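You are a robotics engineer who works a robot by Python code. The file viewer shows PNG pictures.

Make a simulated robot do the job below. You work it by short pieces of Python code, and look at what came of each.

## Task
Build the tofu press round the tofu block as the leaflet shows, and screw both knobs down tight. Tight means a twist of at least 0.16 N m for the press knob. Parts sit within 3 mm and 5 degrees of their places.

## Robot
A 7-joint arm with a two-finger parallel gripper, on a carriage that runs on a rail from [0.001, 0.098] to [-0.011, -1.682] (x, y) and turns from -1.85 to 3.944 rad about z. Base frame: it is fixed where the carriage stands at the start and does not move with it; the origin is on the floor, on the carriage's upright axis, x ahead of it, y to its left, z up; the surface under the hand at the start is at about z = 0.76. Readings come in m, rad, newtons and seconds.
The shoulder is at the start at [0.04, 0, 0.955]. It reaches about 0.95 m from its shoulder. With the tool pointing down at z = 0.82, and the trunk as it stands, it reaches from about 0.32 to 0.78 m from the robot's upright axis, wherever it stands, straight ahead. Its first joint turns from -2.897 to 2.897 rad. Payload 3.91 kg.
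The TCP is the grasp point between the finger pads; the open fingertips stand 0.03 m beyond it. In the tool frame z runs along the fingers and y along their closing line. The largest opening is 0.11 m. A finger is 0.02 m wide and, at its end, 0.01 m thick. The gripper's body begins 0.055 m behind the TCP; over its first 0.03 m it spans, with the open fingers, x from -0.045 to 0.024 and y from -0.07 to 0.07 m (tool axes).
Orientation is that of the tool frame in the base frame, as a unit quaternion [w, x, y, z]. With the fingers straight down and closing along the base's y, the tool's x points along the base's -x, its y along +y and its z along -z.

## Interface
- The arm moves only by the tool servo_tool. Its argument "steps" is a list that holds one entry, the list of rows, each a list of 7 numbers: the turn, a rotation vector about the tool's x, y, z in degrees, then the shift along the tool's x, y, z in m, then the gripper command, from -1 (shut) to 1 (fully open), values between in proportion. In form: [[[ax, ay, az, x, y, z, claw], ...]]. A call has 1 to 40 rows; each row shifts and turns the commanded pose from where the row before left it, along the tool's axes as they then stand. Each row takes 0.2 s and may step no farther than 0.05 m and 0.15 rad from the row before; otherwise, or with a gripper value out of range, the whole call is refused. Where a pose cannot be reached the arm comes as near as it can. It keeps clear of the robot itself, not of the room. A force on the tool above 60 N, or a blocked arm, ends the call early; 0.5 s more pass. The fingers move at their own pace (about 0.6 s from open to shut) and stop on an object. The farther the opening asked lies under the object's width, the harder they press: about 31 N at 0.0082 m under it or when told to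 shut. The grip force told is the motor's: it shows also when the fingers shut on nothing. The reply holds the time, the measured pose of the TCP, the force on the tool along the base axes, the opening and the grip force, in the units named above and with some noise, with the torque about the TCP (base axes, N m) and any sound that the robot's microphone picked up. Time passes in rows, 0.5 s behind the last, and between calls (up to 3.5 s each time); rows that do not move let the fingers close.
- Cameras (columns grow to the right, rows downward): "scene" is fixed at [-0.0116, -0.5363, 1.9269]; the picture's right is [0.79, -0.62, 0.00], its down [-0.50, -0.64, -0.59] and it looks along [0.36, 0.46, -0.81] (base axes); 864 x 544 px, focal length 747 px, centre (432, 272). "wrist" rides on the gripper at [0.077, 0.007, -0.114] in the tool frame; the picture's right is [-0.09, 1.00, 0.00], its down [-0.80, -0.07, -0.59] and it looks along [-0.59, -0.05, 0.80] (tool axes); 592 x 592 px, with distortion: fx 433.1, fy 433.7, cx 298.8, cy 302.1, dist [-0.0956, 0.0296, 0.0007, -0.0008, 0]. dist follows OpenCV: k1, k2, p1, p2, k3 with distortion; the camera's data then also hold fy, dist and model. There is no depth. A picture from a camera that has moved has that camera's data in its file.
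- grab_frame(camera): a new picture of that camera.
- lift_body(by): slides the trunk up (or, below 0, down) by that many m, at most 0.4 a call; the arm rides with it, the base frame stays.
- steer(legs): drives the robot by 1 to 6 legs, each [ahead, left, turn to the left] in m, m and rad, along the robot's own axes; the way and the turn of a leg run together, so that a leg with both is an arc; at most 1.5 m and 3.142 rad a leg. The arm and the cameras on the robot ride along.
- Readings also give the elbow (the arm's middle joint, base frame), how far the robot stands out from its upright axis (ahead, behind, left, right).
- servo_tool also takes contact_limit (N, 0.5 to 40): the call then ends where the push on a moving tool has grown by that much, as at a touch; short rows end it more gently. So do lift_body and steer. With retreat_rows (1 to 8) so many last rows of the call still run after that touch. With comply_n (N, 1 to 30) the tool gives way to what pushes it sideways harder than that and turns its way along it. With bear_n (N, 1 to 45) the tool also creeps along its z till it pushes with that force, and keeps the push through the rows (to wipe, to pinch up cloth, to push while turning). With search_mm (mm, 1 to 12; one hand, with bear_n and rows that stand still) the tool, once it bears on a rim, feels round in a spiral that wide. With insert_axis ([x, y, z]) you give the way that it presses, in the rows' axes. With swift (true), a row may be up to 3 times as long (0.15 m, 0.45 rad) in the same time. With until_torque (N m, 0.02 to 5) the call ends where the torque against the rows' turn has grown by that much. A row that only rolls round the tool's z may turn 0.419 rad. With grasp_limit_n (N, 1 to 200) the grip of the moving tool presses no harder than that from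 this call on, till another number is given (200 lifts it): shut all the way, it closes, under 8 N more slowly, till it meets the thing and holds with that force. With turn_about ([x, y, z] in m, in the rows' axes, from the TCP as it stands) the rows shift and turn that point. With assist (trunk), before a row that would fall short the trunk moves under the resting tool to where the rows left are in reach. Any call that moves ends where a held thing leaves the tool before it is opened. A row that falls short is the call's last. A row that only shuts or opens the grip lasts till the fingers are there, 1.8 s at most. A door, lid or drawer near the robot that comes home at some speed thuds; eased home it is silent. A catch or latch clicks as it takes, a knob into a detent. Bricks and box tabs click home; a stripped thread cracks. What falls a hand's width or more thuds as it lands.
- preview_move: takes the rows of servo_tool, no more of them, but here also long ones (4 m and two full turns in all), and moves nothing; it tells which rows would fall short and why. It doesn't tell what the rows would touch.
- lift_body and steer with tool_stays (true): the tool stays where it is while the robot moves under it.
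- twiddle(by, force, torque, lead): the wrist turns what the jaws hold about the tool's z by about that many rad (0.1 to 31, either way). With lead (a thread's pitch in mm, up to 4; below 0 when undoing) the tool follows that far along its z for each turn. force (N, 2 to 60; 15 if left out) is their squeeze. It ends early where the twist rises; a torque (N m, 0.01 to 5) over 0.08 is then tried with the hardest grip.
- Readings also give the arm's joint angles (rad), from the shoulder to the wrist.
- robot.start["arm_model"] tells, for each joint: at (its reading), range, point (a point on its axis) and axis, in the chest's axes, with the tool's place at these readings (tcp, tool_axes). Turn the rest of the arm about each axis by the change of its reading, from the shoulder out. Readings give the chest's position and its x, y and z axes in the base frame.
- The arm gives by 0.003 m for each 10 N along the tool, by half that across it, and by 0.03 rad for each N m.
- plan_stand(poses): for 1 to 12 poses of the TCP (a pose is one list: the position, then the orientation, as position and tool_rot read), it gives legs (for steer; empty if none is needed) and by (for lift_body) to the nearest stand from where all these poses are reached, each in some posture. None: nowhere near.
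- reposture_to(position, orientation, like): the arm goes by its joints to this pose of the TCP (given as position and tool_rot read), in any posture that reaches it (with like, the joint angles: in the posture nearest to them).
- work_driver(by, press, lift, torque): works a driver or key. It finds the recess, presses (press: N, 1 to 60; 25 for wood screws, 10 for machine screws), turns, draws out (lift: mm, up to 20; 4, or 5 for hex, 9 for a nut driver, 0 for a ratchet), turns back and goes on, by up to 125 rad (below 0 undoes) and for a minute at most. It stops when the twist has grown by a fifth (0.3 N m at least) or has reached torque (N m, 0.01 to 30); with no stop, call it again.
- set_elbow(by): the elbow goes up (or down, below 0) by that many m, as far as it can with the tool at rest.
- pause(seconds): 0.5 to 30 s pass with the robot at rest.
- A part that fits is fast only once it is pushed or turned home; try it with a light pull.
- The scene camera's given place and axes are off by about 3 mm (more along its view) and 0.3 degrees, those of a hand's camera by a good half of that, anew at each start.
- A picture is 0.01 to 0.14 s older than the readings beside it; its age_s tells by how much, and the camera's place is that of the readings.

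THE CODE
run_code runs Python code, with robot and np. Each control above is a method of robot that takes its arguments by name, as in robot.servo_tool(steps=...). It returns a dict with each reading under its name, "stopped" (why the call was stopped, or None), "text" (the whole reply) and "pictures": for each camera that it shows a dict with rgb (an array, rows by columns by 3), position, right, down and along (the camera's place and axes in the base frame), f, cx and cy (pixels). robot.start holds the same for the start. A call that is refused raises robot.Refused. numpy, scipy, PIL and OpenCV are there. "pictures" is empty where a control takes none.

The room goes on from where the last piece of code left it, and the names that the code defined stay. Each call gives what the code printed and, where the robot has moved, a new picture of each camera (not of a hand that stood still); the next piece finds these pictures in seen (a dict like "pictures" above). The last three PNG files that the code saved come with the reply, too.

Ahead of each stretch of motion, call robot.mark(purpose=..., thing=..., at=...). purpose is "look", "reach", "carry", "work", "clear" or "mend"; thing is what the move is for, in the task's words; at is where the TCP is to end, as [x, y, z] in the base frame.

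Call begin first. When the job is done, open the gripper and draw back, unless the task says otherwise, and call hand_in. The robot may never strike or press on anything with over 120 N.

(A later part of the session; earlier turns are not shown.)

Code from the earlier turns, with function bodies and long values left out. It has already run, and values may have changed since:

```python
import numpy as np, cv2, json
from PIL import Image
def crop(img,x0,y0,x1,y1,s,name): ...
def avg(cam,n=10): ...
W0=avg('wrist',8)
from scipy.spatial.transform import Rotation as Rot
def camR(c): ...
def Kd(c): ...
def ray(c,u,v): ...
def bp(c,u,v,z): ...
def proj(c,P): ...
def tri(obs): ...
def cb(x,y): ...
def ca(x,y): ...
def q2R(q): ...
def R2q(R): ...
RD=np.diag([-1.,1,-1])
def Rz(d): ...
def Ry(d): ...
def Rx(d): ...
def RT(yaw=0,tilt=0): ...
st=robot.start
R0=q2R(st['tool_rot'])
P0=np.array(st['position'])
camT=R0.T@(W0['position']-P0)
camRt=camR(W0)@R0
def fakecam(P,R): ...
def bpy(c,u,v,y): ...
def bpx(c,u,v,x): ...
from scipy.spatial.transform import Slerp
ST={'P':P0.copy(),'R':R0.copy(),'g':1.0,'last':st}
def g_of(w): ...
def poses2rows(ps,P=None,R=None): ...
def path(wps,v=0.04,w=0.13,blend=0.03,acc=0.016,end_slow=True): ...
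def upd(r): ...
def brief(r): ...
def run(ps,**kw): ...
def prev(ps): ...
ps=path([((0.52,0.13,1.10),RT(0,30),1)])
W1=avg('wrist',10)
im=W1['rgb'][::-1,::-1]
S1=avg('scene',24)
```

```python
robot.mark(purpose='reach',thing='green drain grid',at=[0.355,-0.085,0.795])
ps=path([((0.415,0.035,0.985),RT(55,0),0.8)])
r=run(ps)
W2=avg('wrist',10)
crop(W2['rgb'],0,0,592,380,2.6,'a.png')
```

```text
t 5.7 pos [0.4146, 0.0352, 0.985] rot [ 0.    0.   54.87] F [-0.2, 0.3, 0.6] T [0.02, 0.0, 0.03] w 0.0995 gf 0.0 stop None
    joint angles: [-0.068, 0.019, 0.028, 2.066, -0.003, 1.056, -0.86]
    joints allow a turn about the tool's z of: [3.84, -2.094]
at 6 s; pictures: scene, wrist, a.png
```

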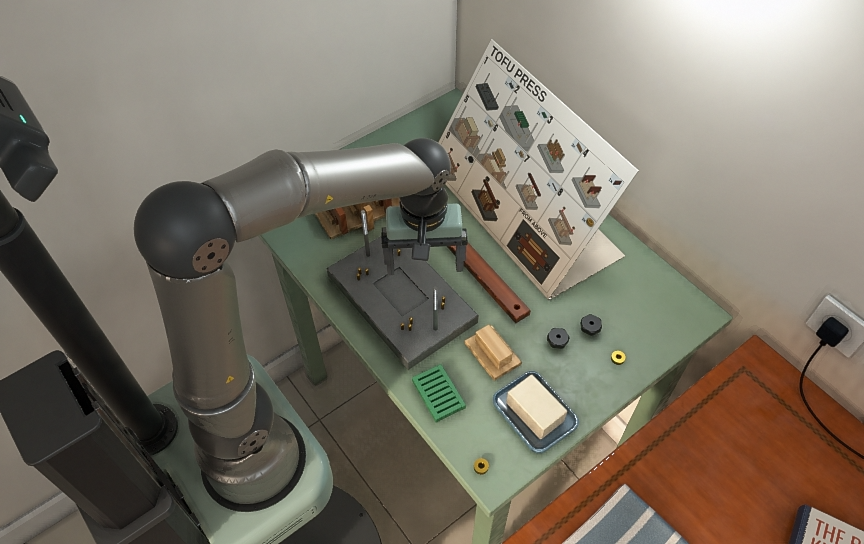

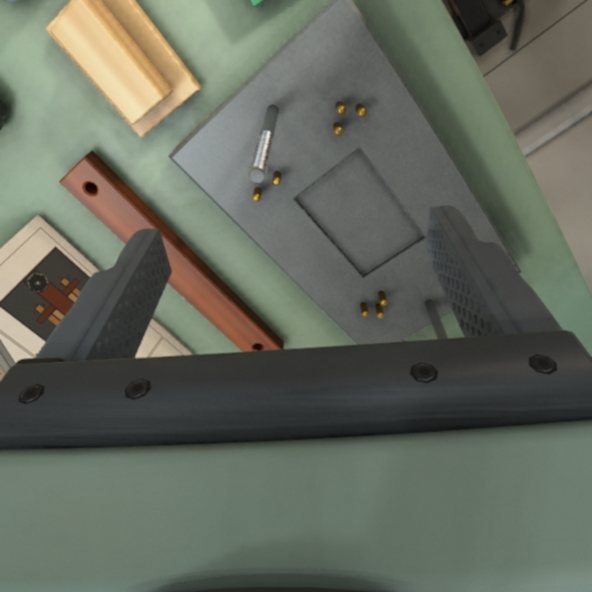

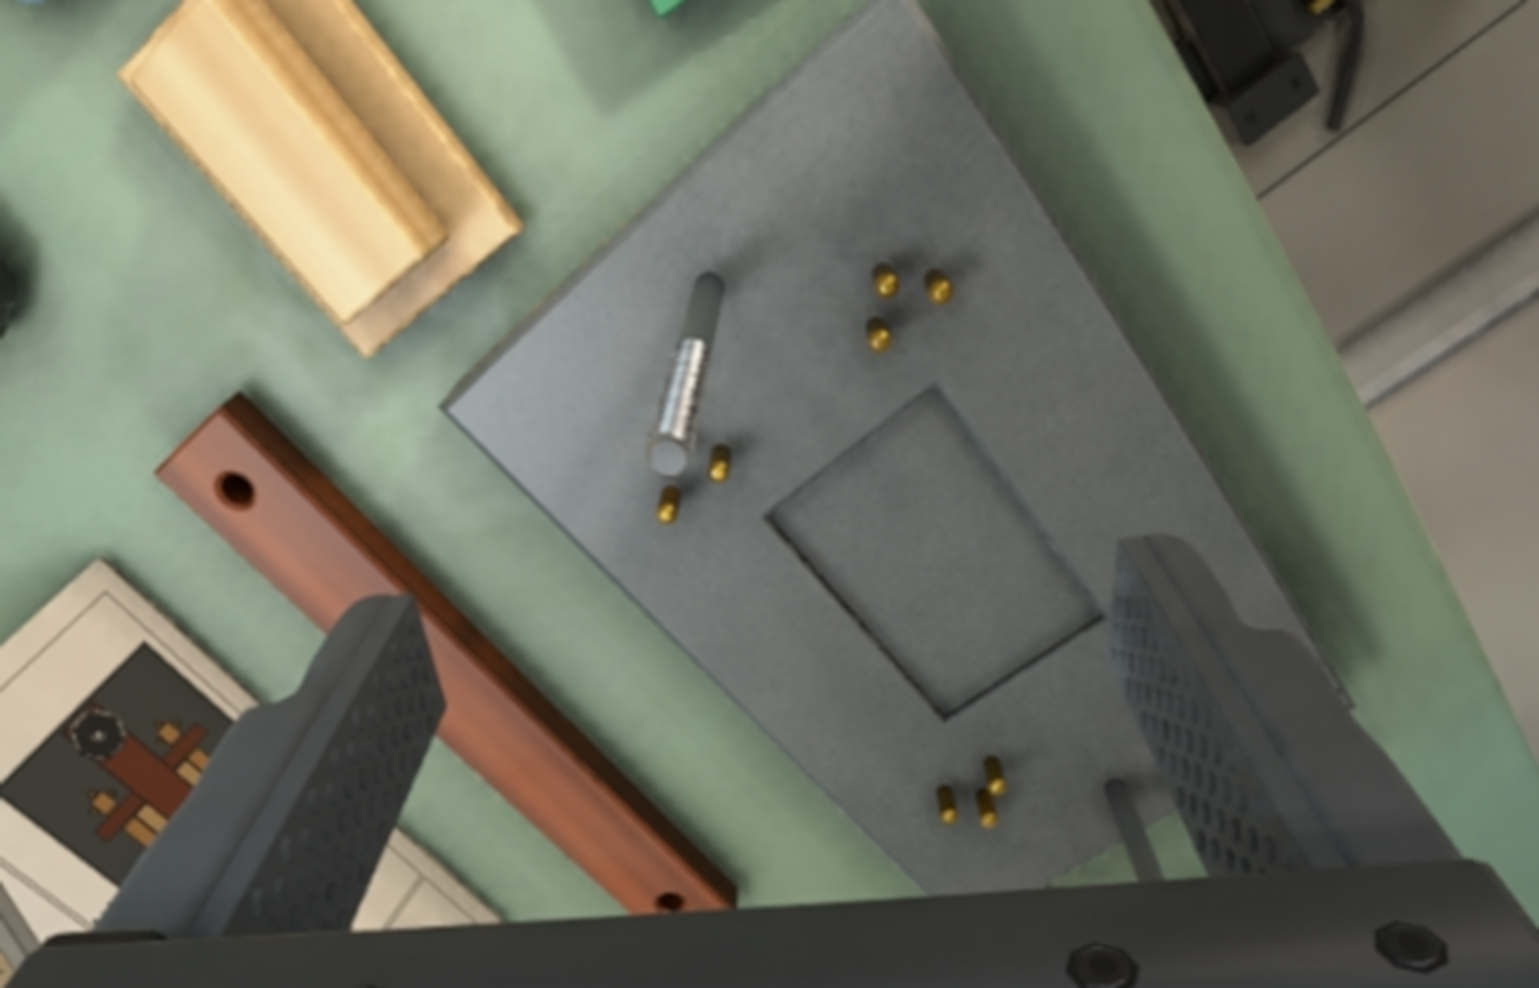

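```python
ps=path([((0.365,-0.07,0.93),RT(76,0),0.6),((0.354,-0.084,0.86),RT(80.5,0),g_of(0.08))])
prev(ps)
r=run(ps)
W3=avg('wrist',10)
crop(W3['rgb'],0,0,592,380,2.6,'a.png')
```

```text
8 every row is in reach
t 7.7 pos [0.354, -0.0845, 0.8598] rot [ 0.    0.   80.43] F [-1.5, 0.3, 0.4] T [-0.02, 0.0, 0.0] w 0.0801 gf 0.0 stop None
    joint angles: [0.119, 0.108, -0.148, 2.388, 0.026, 0.648, -1.693]
    joints allow a turn about the tool's z of: [5.76, -1.396]
at 8 s; pictures: scene, wrist, a.png
```

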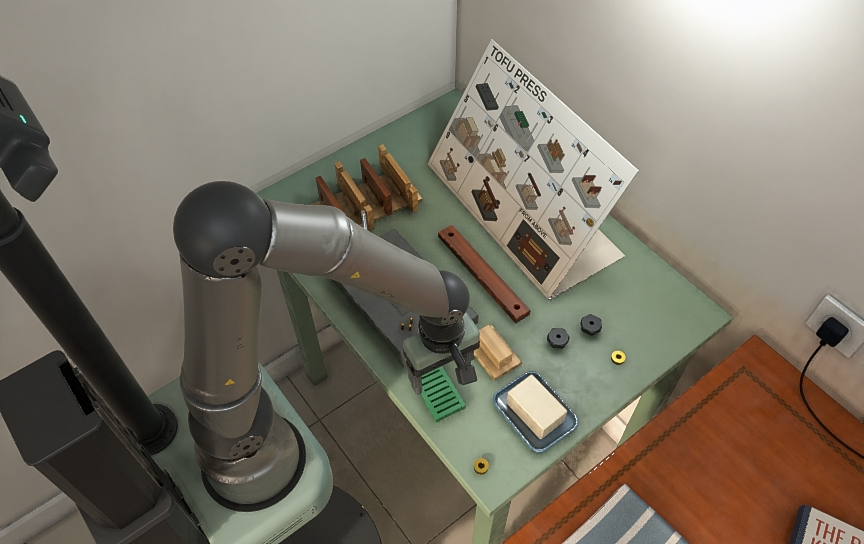

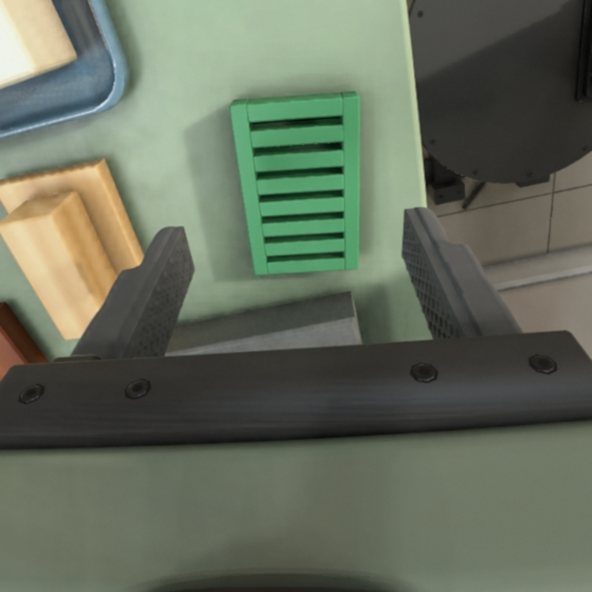

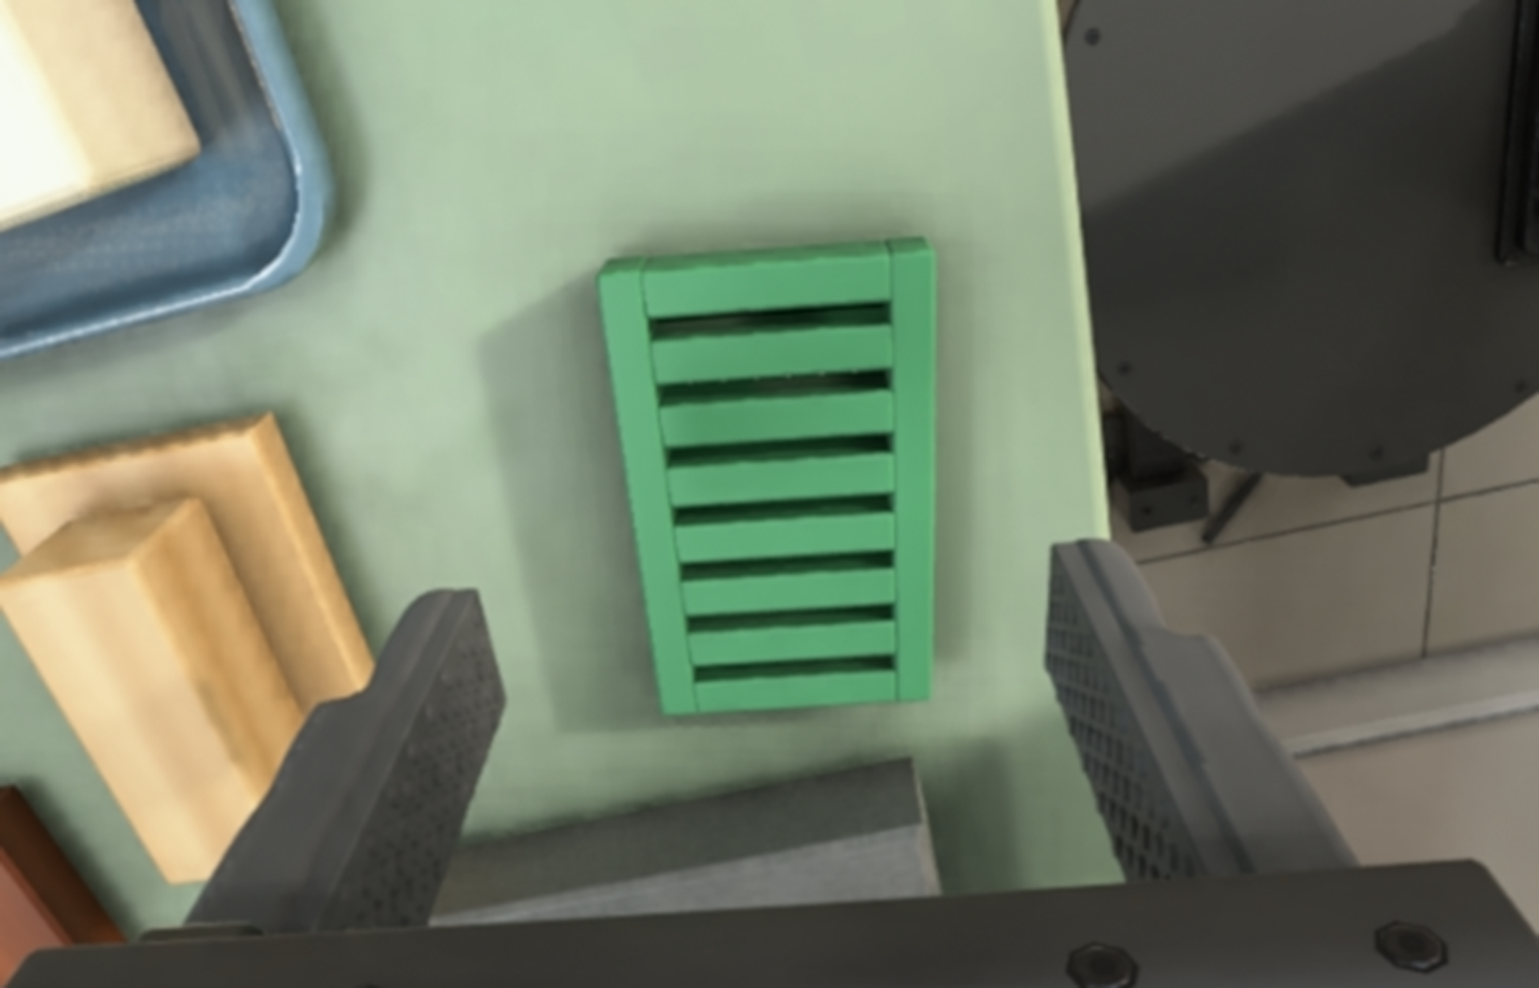

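```python
from scipy.optimize import least_squares
import copy
def px(X,Y,x0,y0,s): return (x0+X/s-.5,y0+Y/s-.5)
OBS=[]
def add(cam,x0,y0,s,d):
    for k,(X,Y) in d.items(): OBS.append((cam,k,*px(X,Y,x0,y0,s)))
CAMS={'S':S1,'W0':W0,'W1':W1,'W2':W2,'W3':W3}
add('S',320,200,6,dict(pk00=(493,697),pk10=(653,590),pk11=(476,401),pk01=(322,499),pl00=(528,982),pl10=(951,692),rod1=(692,524),bh1=(1182,641),bh2=(786,207),
   g01=(552,1070),g11=(722,986),g10=(875,1235),g00=(699,1318),bar10=(1265,665),f01=(868,845),f00=(1046,1066),fb01=(935,795),fb00=(1079,971),fb10=(1155,919),fb11=(1012,748),t01=(1127,1157),t11=(1272,1047)))
add('W2',0,0,2.6,dict(pk00=(935,383),pk10=(765,517),pk11=(945,720),pk01=(1103,618),pl10=(441,406),rod1=(668,457),bh1=(235,490),bh2=(670,902),bar10=(156,470),f01=(520,230),fb11=(342,322),fb01=(420,260)))
add('W3',0,0,2.6,dict(g10=(598,275),g00=(935,250),g01=(929,699),g11=(663,714),pl00=(921,823),f00=(270,420),fb00=(130,560),fb11=(172,884),t01=(92,192)))
add('W0',200,0,3,dict(pl10=(988,476),f01=(929,300),f00=(603,292),fb00=(660,372),fb01=(921,381),fb11=(896,487),fb10=(645,479),t01=(459,274),t11=(462,487)))
CAL={'S':np.zeros(6),'W':np.zeros(6)}
def cor(c,d=None):
    """apply calibration (shift, rotation in the camera's own axes)"""
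    if d is None: d=CAL['W' if 'dist' in c else 'S']
    M=camR(c); u,_,vt=np.linalg.svd(M); M=u@vt
    c2=dict(c); c2['position']=np.array(c['position'])+M.T@d[:3]; M2=Rot.from_rotvec(d[3:6]).as_matrix().T@M
    c2['right'],c2['down'],c2['along']=M2; return c2
def BA(verbose=True):
    names=sorted({o[1] for o in OBS}); names=[n for n in names if sum(o[1]==n for o in OBS)>1]
    X0=np.array([tri([(cor(CAMS[o[0]]),o[2],o[3]) for o in OBS if o[1]==n])[0] for n in names])
    wn=[k for k in CAMS if k!='S']
    def res(x,full=False):
        cs={'S':cor(CAMS['S'],x[:6])}
        for i,k in enumerate(wn): cs[k]=cor(CAMS[k],x[6:12]+x[12+6*i:18+6*i])
        X=x[12+6*len(wn):].reshape(-1,3); r=[];lab=[]
        for k in cs:
            oo=[o for o in OBS if o[0]==k and o[1] in names]
            if not oo: continue
            e=proj(cs[k],X[[names.index(o[1]) for o in oo]])-np.array([o[2:4] for o in oo]); r+=list((e/(0.35 if k=='S' else 0.7)).ravel()); lab+=[(k,o[1],ee.round(1)) for o,ee in zip(oo,e)]
        r+=list(x[:6]/[.003,.003,.005,.005,.005,.005])+list(x[6:12]/[.0017,.0017,.0025,.003,.003,.003])+list((x[12:12+6*len(wn)].reshape(-1,6)/[.0002,.0002,.0002,.0007,.0007,.0007]).ravel())
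        return lab if full else np.array(r)
    s=least_squares(res,np.r_[CAL['S'],CAL['W'],np.zeros(6*len(wn)),X0.ravel()],loss='soft_l1',x_scale=0.001)
    CAL['S'],CAL['W']=s.x[:6],s.x[6:12]; X=s.x[12+6*len(wn):].reshape(-1,3)
    sd=np.sqrt(np.diag(np.linalg.inv(s.jac.T@s.jac)))
    print('cal',CAL,'\nsd',sd[:12]); PT=dict(zip(names,X))
    if verbose:
        for n in names: print(n,PT[n])
    print([l for l in res(s.x,True) if np.abs(l[2]).max()>1.0]); return PT
PT=BA()
```

```text
cal {'S': array([-0.0014, -0.001 ,  0.0042,  0.001 , -0.0029,  0.0028]), 'W': array([ 0.0019, -0.0009, -0.0021,  0.0001,  0.002 , -0.0038])} 
sd [0.003  0.0028 0.0043 0.0023 0.0023 0.0032 0.0011 0.0016 0.0023 0.0026
 0.003  0.0027]
bar10 [ 0.5858 -0.0556  0.7761]
bh1 [ 0.5698 -0.0352  0.7801]
bh2 [0.5836 0.1735 0.7768]
f00 [ 0.4475 -0.1168  0.7599]
f01 [ 0.4521 -0.0283  0.7724]
fb00 [ 0.4599 -0.1105  0.8037]
fb01 [ 0.4673 -0.0396  0.8012]
fb10 [ 0.4846 -0.115   0.8128]
fb11 [ 0.4943 -0.0428  0.8033]
g00 [ 0.3168 -0.1185  0.7787]
g01 [ 0.3329 -0.0299  0.7741]
g10 [ 0.3728 -0.1276  0.7736]
g11 [ 0.3905 -0.0362  0.7676]
pk00 [0.3881 0.071  0.7943]
pk01 [0.3894 0.161  0.7959]
pk10 [0.4479 0.0704 0.7972]
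pk11 [0.4468 0.1579 0.801 ]
pl00 [ 0.3397 -0.0104  0.7904]
pl10 [ 0.4972 -0.011   0.7915]
rod1 [0.4172 0.0127 0.9246]
t01 [ 0.4318 -0.1629  0.806 ]
t11 [ 0.4864 -0.1627  0.8045]
[('S', 'f00', array([0.5, 2.9]))]
at 8 s; pictures: none, as the robot has not moved
```

```python
from scipy.ndimage import map_coordinates, gaussian_filter
def box(x,y,yaw,lx,ly,z0,z1,use='all',R=None,C=None): 
    return dict(t='b',C=np.array([x,y,(z0+z1)/2]) if C is None else C,R=Rz(yaw) if R is None else R,h=np.array([lx,ly,z1-z0])/2,use=use)
def cyl(x,y,r,z0,z1,use='all',R=None,C=None): 
    return dict(t='c',C=np.array([x,y,(z0+z1)/2]) if C is None else C,R=np.eye(3) if R is None else R,h=np.array([r,r,(z1-z0)/2]),use=use)
def hit(pr,o,P,eps=0.0006):
    """does the segment o->P pass through primitive?"""
    ol=(o-pr['C'])@pr['R']; Pl=(P-pr['C'])@pr['R']; d=Pl-ol; h=np.maximum(pr['h']-eps,1e-5); d=np.where(np.abs(d)<1e-12,1e-12,d)
    t1=(-h-ol)/d;t2=(h-ol)/d; lo=np.minimum(t1,t2);hi=np.maximum(t1,t2)
    if pr['t']=='b': a=lo.max(1);b=hi.min(1)
    else:
        A=d[:,0]**2+d[:,1]**2;B=d[:,0]*ol[0]+d[:,1]*ol[1];Cc=ol[0]**2+ol[1]**2-h[0]**2;q=B*B-A*Cc;sq=np.sqrt(np.maximum(q,0))
        a=np.maximum((-B-sq)/A,lo[:,2]);b=np.where(q>0,np.minimum((-B+sq)/A,hi[:,2]),-9)
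    return (a<b)&(a<0.9995)&(b>0)
def samples(pr,o,step):
    """unit local coords + tangent for visible edges"""
    ol=(o-pr['C'])@pr['R'];h=pr['h'];U=[];T=[];use=pr['use']
    if use=='none': return np.zeros((0,3)),np.zeros((0,3))
    if pr['t']=='b':
        for k in range(3):
            i,j=[a for a in range(3) if a!=k]
            for si in(-1,1):
                for sj in(-1,1):
                    vi=si*ol[i]>h[i];vj=sj*ol[j]>h[j]
                    if not(vi or vj): continue
                    top=(k!=2 and sj==1)
                    if use=='top' and not top: continue
                    if use=='nobot' and (k!=2 and sj==-1): continue
                    if use=='sil' and vi and vj: continue
                    if use=='silnb' and ((vi and vj) or (k!=2 and sj==-1)): continue
                    m=h[k]-min(0.003,h[k]*.4); n=max(2,int(2*m/step))
                    for t in np.linspace(-m,m,n):
                        u=np.zeros(3);u[i]=si;u[j]=sj;u[k]=t/h[k];U.append(u);T.append(np.eye(3)[k])
    else:
        a0=np.arctan2(ol[1],ol[0]);dd=np.arccos(min(1,h[0]/np.hypot(ol[0],ol[1])))
        if use in('all','side','nobot'):
            for s in(-1,1):
                for t in np.linspace(-.7,.7,max(2,int(1.4*h[2]/step))): U.append([np.cos(a0+s*dd),np.sin(a0+s*dd),t]);T.append([0,0,1])
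        if use in('all','top','nobot'):
            for a in np.linspace(0,2*np.pi,max(12,int(6.28*h[0]/step)),endpoint=False): U.append([np.cos(a),np.sin(a),1]);T.append([-np.sin(a),np.cos(a),0])
        if use in('all','ends'):
            for a in a0+np.linspace(-dd,dd,7)*.8: U.append([np.cos(a),np.sin(a),-1]);T.append([-np.sin(a),np.cos(a),0])
    return np.array(U,float).reshape(-1,3),np.array(T,float).reshape(-1,3)
def toolpose(c):
    R=(camRt.T@camR(c)).T; u,_,vt=np.linalg.svd(R);R=u@vt; return np.array(c['position'])-R@camT,R
def fingers(c):
    P,R=toolpose(c);w=c.get('w',0.11);out=[]
    for s in(-1,1):
        out.append(box(0,0,0,.026,.015,0,.045,'none',R,P+R@np.array([0,s*(w/2+.006),.010])))
        out.append(box(0,0,0,.028,.026,0,.07,'none',R,P+R@np.array([0,s*(w/2+.0115),-.031])))
    return out
def grad_img(c):
    if 'G' not in c: c['G']=[gaussian_filter(np.sqrt(c['rgb'][...,k].astype(float)+4)*16,0.6) for k in range(3)]
    return c['G']
def measure(c,cc,prs,rad,step=0.003,thr=2.5):
    o=cc['position'];occ=list(prs.values())+(fingers(c) if 'dist' in c else []);G=grad_img(c);out={}
    for n,pr in prs.items():
        if n in c.get('skip',()) : continue
        U,T=samples(pr,o,step*(1 if 'dist' in c else 1.3))
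        if len(U)==0: continue
        P=pr['C']+(U*pr['h'])@pr['R'].T; ok=((P-o)@cc['along'])>0.03
        X=(P-o)@camR(cc).T; ok&=(np.hypot(X[:,0],X[:,1])<1.2*X[:,2])
        for q in occ:
            if q is not pr and not q.get('ghost'): ok&=~hit(q,o,P)
        uv=proj(cc,P);t=proj(cc,P+1e-4*T@pr['R'].T)-uv;t/=np.linalg.norm(t,axis=1)[:,None]+1e-12;nn=np.c_[-t[:,1],t[:,0]]
        H,W=G[0].shape;ok&=(uv[:,0]>6)&(uv[:,0]<W-6)&(uv[:,1]>6)&(uv[:,1]<H-6)
        if 'dist' in c: ok&=uv[:,1]<357-uv[:,0]*0.056
        if not ok.any(): continue
        U,uv,nn,t=U[ok],uv[ok],nn[ok],t[ok]; rr=rad*(1 if 'dist' in c else 0.5); s=np.arange(-rr-.5,rr+.51,.25); g=0
        for Gk in G:
            pf=0
            for e in(-1,0,1):
                q=uv[:,None]+s[None,:,None]*nn[:,None]+e*0.8*t[:,None]; pf=pf+map_coordinates(Gk,[q[...,1],q[...,0]],order=3,prefilter=False)/3
            g=g+np.gradient(pf,.25,axis=1)**2
        g=np.sqrt(g/3); k=g[:,1:-1].argmax(1)+1;ii=np.arange(len(k));a,b,d=g[ii,k-1],g[ii,k],g[ii,k+1]
        good=(b>=a)&(b>=d)&(b>thr);off=s[k]+.25*.5*(a-d)/np.minimum(a-2*b+d,-1e-9)
        if good.any(): out[n]=(U[good],(uv+off[:,None]*nn)[good],nn[good])
    return out
def fit(model,par,free,views,calS=False,calW=False,rads=(5,3,2,2),prior={},vfree=False):
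    free=list(free);par=dict(par);nv=len(views)
    sc=np.array([0.5 if 'yaw' in k or k.endswith('_a') else .001 for k in free]+[.001]*(12+(6*nv if vfree else 0)))
    x=np.r_[[par[k] for k in free],CAL['S'],CAL['W'],np.zeros(6*nv if vfree else 0)];nf=len(free);x00=x.copy()
    def unpack(x):
        p=dict(par);p.update(zip(free,x[:nf]));cS=x[nf:nf+6] if calS else CAL['S'];cW=x[nf+6:nf+12] if calW else CAL['W']
        return p,[cor(c,(cW+(x[nf+12+6*i:nf+18+6*i] if vfree else 0)) if 'dist' in c else cS) for i,c in enumerate(views)]
    import inspect; two=len(inspect.signature(model).parameters)>1
    for rad in rads:
        p,cs=unpack(x);ms=[measure(c,cc,model(p,c) if two else model(p),rad) for c,cc in zip(views,cs)]
        def res(x,det=False):
            p,cs=unpack(x);prs=None if two else model(p);r=[];D={}
            for i,(cc,m) in enumerate(zip(cs,ms)):
                if not m: continue
                if two: prs=model(p,views[i])
                P=np.vstack([prs[n]['C']+(m[n][0]*prs[n]['h'])@prs[n]['R'].T for n in m])
                e=((proj(cc,P)-np.vstack([m[n][1] for n in m]))*np.vstack([m[n][2] for n in m])).sum(1); D[i]=(len(e),round(float(np.median(np.abs(e))),2))
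                e=e/(0.5 if 'dist' in cc else 0.3); r.append(np.sign(e)*np.sqrt(np.log1p(e*e))*0.6)
            r.append(x[nf:nf+6]/[.003,.003,.005,.005,.005,.005]);r.append(x[nf+6:nf+12]/[.0017,.0017,.0025,.003,.003,.003])
            if vfree: r.append((x[nf+12:].reshape(-1,6)/[.00015,.00015,.00015,.0004,.0004,.0004]).ravel())
            r.append(np.array([(p[k]-m)/s for k,(m,s) in prior.items()]));r.append((x[:nf]-x00[:nf])/sc[:nf]/30)
            return D if det else np.concatenate(r)
        s=least_squares(res,x,x_scale=sc,max_nfev=15);x=s.x
    p,cs=unpack(x);sd=np.sqrt(np.diag(np.linalg.pinv(s.jac.T@s.jac)))
    if calS: CAL['S']=x[nf:nf+6].copy()
    if calW: CAL['W']=x[nf+6:nf+12].copy()
    print('fit',res(x,True));print(', '.join('%s=%.4f(%.4f)'%(k,p[k],sd[i]) for i,k in enumerate(free)))
    if calS or calW: print(CAL,sd[nf:nf+12])
    return p
def overlay(c,prs,bx,s,name,rad=None):
    x0,y0,x1,y1=bx;im=np.array(Image.fromarray(c['rgb'][y0:y1,x0:x1]).resize((int((x1-x0)*s),int((y1-y0)*s)),Image.BICUBIC));cc=cor(c);o=cc['position']
    for n,pr in prs.items():
        q=dict(pr); 
        if q['use']=='none': q['use']='all'
        U,T=samples(q,o,0.0015)
        if not len(U): continue
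        P=pr['C']+(U*pr['h'])@pr['R'].T;X=(P-o)@camR(cc).T;ok=(X[:,2]>0.03)&(np.hypot(X[:,0],X[:,1])<1.2*X[:,2])
        for z in prs.values():
            if z is not pr and not z.get('ghost'): ok&=~hit(z,o,P)
        if not ok.any(): continue
        for u,v in proj(cc,P[ok]): cv2.circle(im,(int(round((u+.5-x0)*s-.5)),int(round((v+.5-y0)*s-.5))),1,(255,0,255),-1)
    Image.fromarray(im).save(name)
W0['w']=.11;W1['w']=.11;W2['w']=.0995;W3['w']=.08
def loc(p,a,b): 
    v=Rz(p['b_yaw'])@np.array([a,b,0]);return p['bx']+v[0],p['by']+v[1]
def m_base(p):
    d={};y=p['b_yaw'];zt=p['zt'];zb=p['zb']
    d['plate']=box(p['bx'],p['by'],y,p['blx'],p['bly'],zt,zb,'nobot')
    d['pocket']=box(p['bx'],p['by'],y,p['pkx'],p['pky'],zb-.0001,zb+.0001,'top');d['pocket']['ghost']=1
    for s in(-1,1):
        d['rod%d'%s]=cyl(*loc(p,0,s*p['rody']),p['rodr'],zb,zb+p['rodh'],'nobot')
        for t in(-1,1):
            for k,(a,b) in enumerate([(p['wx']-p['pdx'],p['py1']),(p['wx']+p['pdx'],p['py1']),(p['wx'],p['py2'])]):
                d['pin%d%d%d'%(s,t,k)]=cyl(*loc(p,t*a,s*b),p['pinr'],zb,zb+p['pinh'],'side')
    return d
def m_loose(p):
    zt=p['zt'];d={}
    d['grid']=box(p['gx'],p['gy'],p['g_yaw'],p['glx'],p['gly'],zt,zt+p['gh'],'nobot')
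    d['fplate']=box(p['fx'],p['fy'],p['f_yaw'],p['flx'],p['fly'],zt,zt+p['fh1'],'all')
    d['fblock']=box(p['fx'],p['fy'],p['f_yaw'],p['fbx'],p['fby'],zt+p['fh1'],zt+p['fh2'],'nobot')
    d['tofu']=box(p['tx'],p['ty'],p['t_yaw'],p['tlx'],p['tly'],zt+.004,zt+p['th'],'nobot')
    d['bar']=box(p['rx'],p['ry'],p['r_yaw'],p['rlx'],p['rly'],zt,zt+p['rh'],'nobot')
    for s in(-1,1):
        v=Rz(p['r_yaw'])@np.array([0,s*p['rody'],0]);d['hole%d'%s]=cyl(p['rx']+v[0],p['ry']+v[1],p['holer'],zt+p['rh'],zt+p['rh']+1e-4,'top')
    return d
m_all=lambda p:{**m_base(p),**m_loose(p)}
PAR=dict(zt=.76,zb=.789,bx=.4205,by=.118,b_yaw=0,blx=.158,bly=.256,pkx=.06,pky=.09,rody=.105,rodr=.004,rodh=.135,wx=.0375,pdx=.010,py1=.068,py2=.079,pinr=.0025,pinh=.014,
 gx=.3525,gy=-.0785,g_yaw=-10,glx=.057,gly=.088,gh=.014,fx=.478,fy=-.075,f_yaw=-6,flx=.056,fly=.086,fh1=.01,fbx=.028,fby=.07,fh2=.044,tx=.46,ty=-.205,t_yaw=0,tlx=.055,tly=.085,th=.044,rx=.577,ry=.07,r_yaw=-3.7,rlx=.034,rly=.25,rh=.016,holer=.006)
overlay(W2,m_all(PAR),(0,0,592,380),2.6,'a.png');overlay(S1,m_all(PAR),(320,200,600,460),5,'b.png');overlay(W3,m_all(PAR),(0,0,592,380),2.6,'c.png')
```

```text
at 8 s; pictures: a.png, b.png, c.png
```

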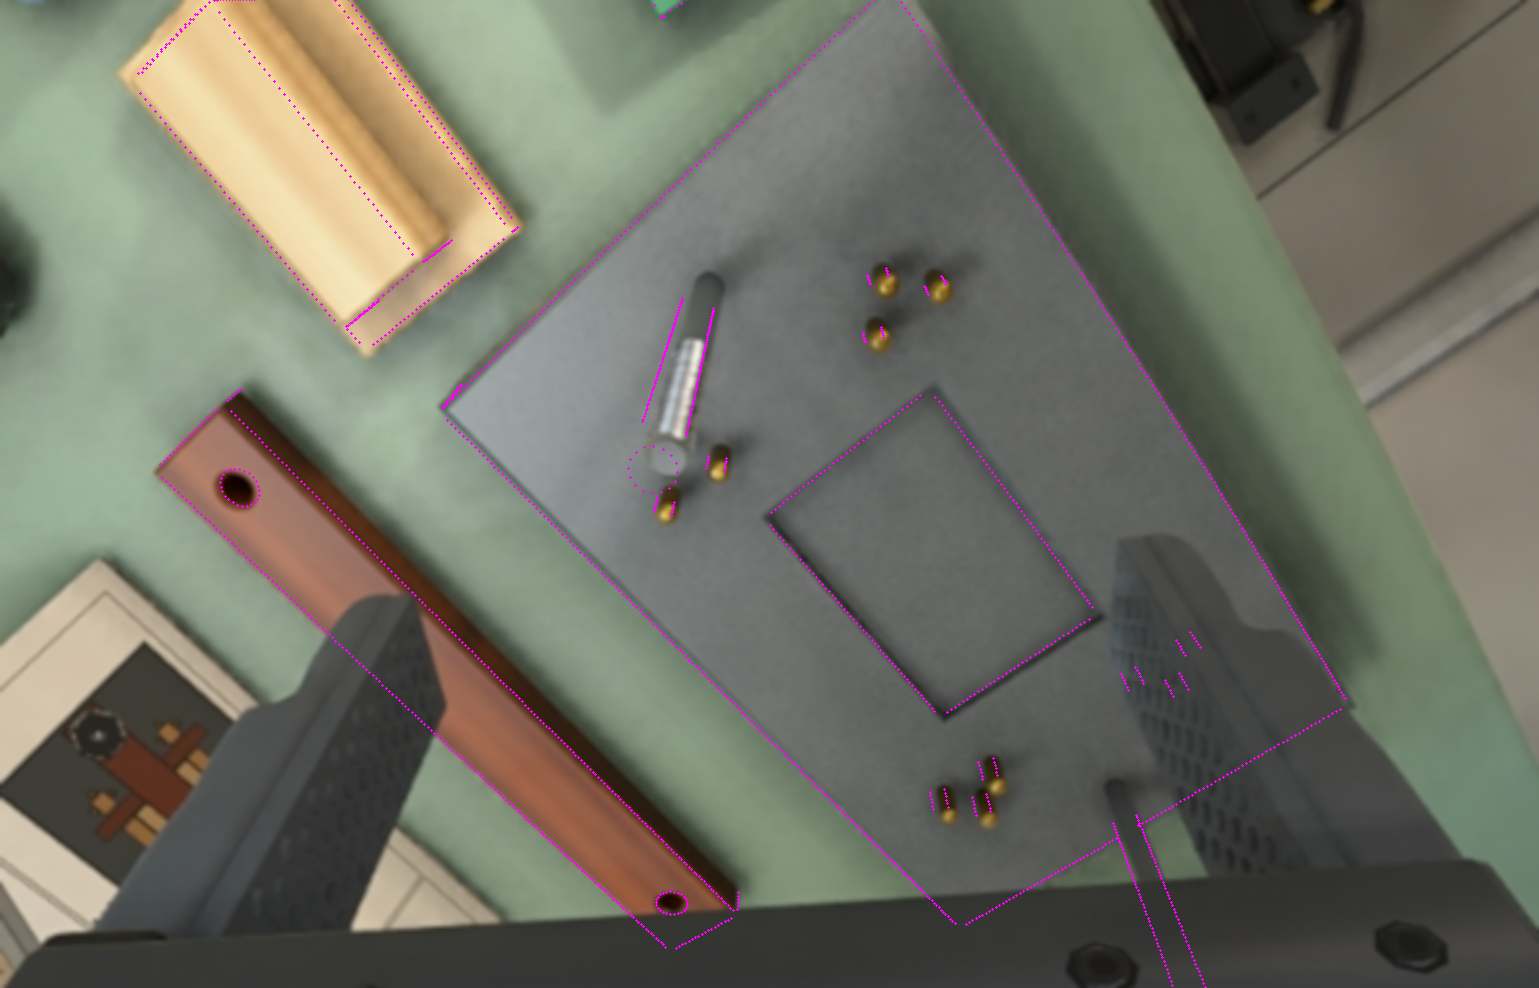

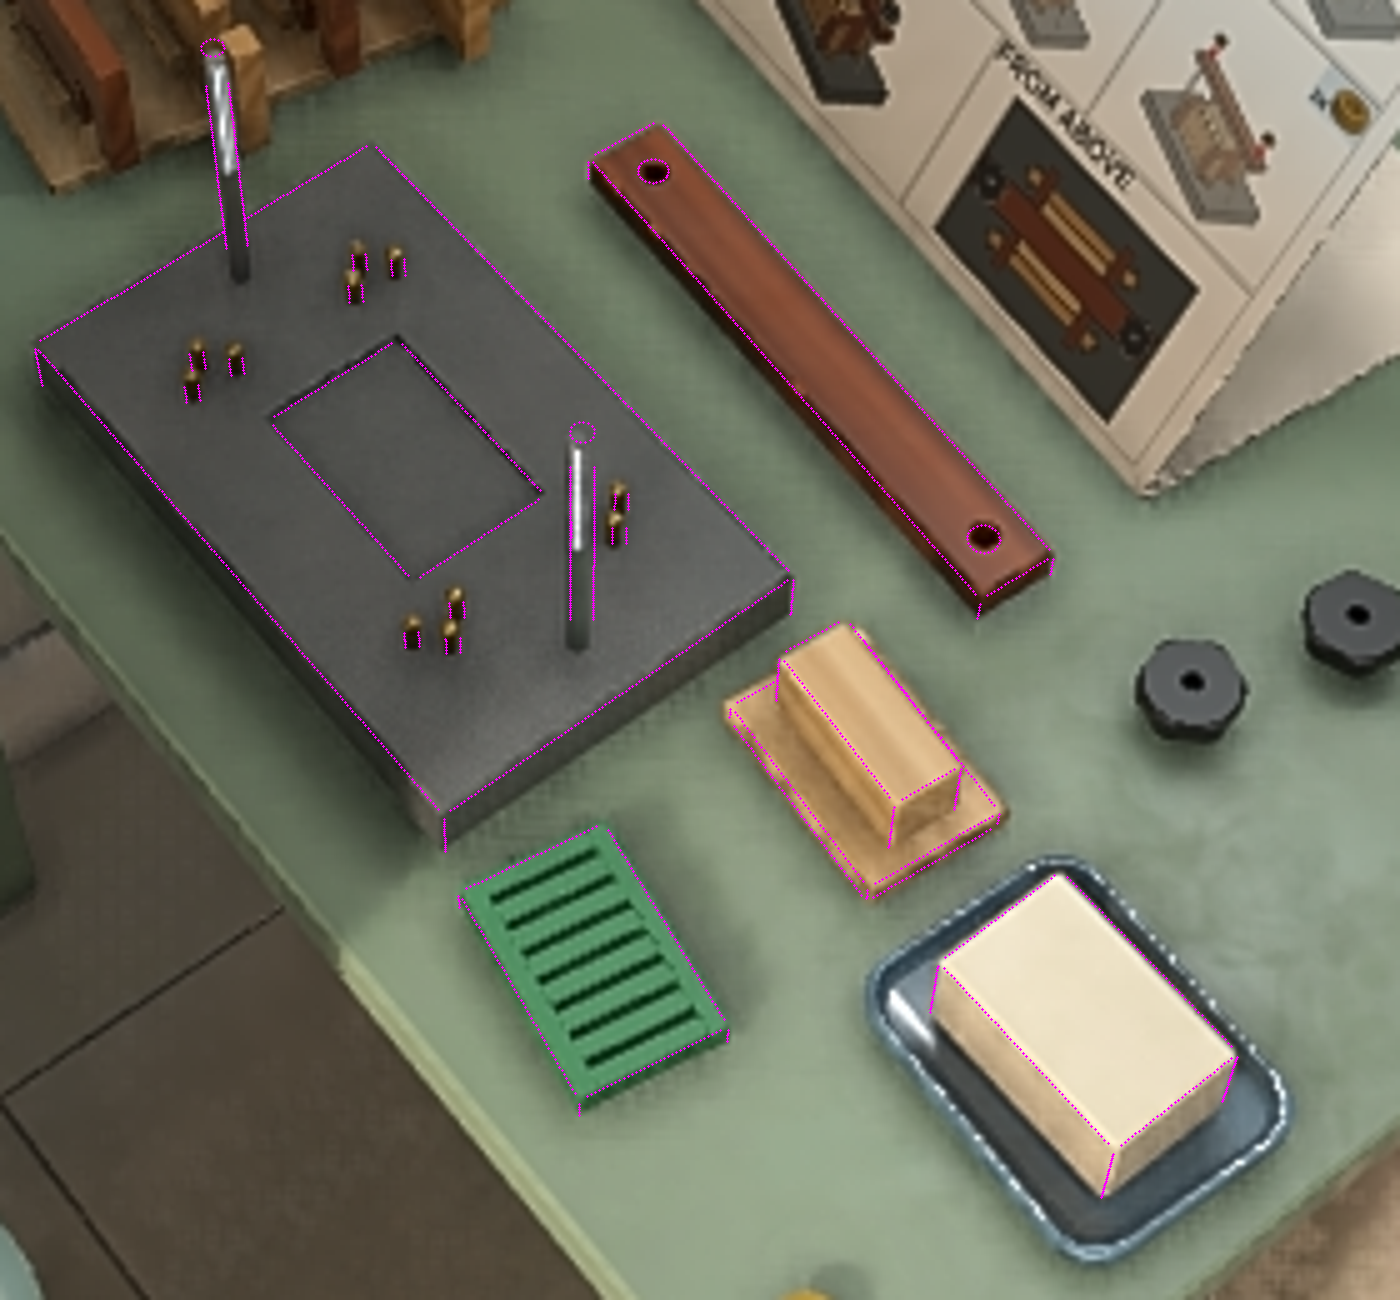

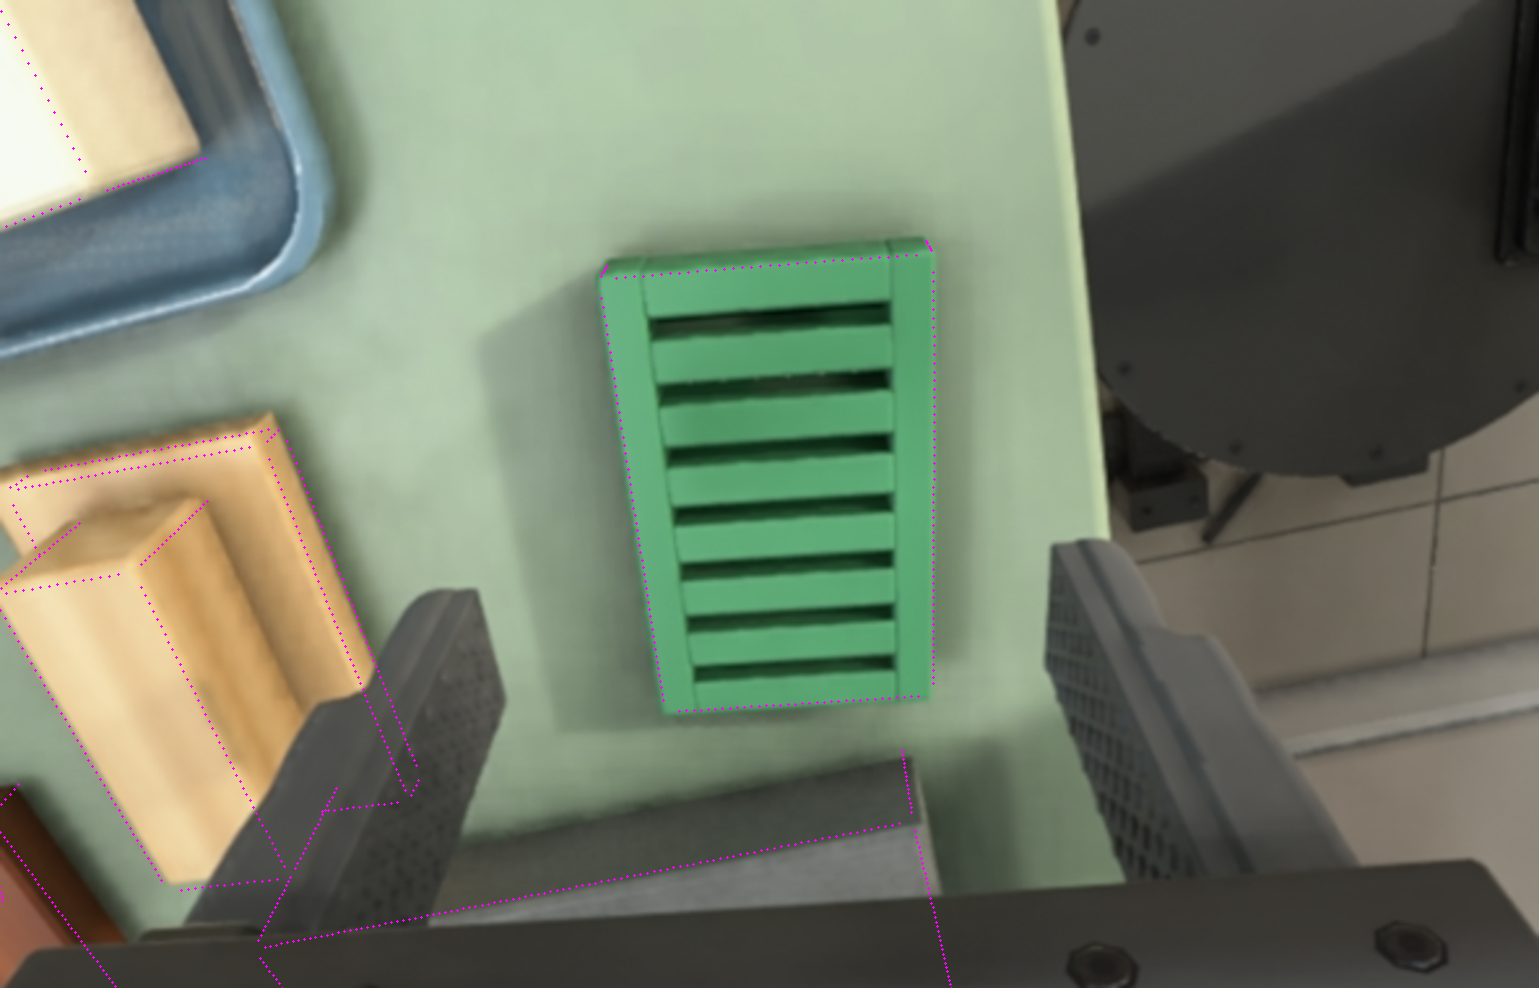

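```python
import time
PAR.update(bx=.4195,rodh=.13)
t=time.time()
PAR=fit(m_all,PAR,list(PAR),[S1,W0,W2,W3],True,True,rads=(5,3,2),prior={'zt':(.76,.005)},vfree=True)
print(time.time()-t)
overlay(W2,m_all(PAR),(0,0,592,380),2.6,'a.png');overlay(W0,m_all(PAR),(200,0,592,260),3.6,'b.png');overlay(W3,m_all(PAR),(0,0,592,380),2.6,'c.png')
```

```text
fit {0: (901, 0.23), 1: (409, 0.19), 2: (694, 0.31), 3: (221, 0.21)}
zt=0.7666(0.0020), zb=0.7861(0.0019), bx=0.4186(0.0005), by=0.1185(0.0005), b_yaw=-0.2585(0.0995), blx=0.1569(0.0003), bly=0.2557(0.0004), pkx=0.0622(0.0002), pky=0.0934(0.0003), rody=0.1036(0.0002), rodr=0.0031(0.0001), rodh=0.1292(0.0006), wx=0.0368(0.0001), pdx=0.0096(0.0001), py1=0.0689(0.0003), py2=0.0784(0.0005), pinr=0.0026(0.0001), pinh=0.0131(0.0295), gx=0.3514(0.0003), gy=-0.0791(0.0004), g_yaw=-10.1660(0.1517), glx=0.0570(0.0002), gly=0.0881(0.0003), gh=0.0062(0.0008), fx=0.4759(0.0004), fy=-0.0764(0.0004), f_yaw=-5.1490(0.1413), flx=0.0600(0.0002), fly=0.0877(0.0003), fh1=0.0000(0.0004), fbx=0.0287(0.0002), fby=0.0703(0.0002), fh2=0.0341(0.0004), tx=0.4585(0.0004), ty=-0.2054(0.0004), t_yaw=0.2214(0.1934), tlx=0.0552(0.0002), tly=0.0869(0.0002), th=0.0346(0.0007), rx=0.5733(0.0007), ry=0.0670(0.0007), r_yaw=-2.8562(0.1107), rlx=0.0323(0.0002), rly=0.2445(0.0007), rh=0.0113(0.0007), holer=0.0048(0.0003)
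{'S': array([-0.0023, -0.0035,  0.0057, -0.0031, -0.0031,  0.0003]), 'W': array([ 0.0033, -0.0012,  0.0006,  0.007 ,  0.0002, -0.0052])} [0.0018 0.0022 0.0021 0.0016 0.0014 0.0014 0.0004 0.0011 0.0015 0.0013
 0.0014 0.0013]
6.609720945358276
at 8 s; pictures: a.png, b.png, c.png
```

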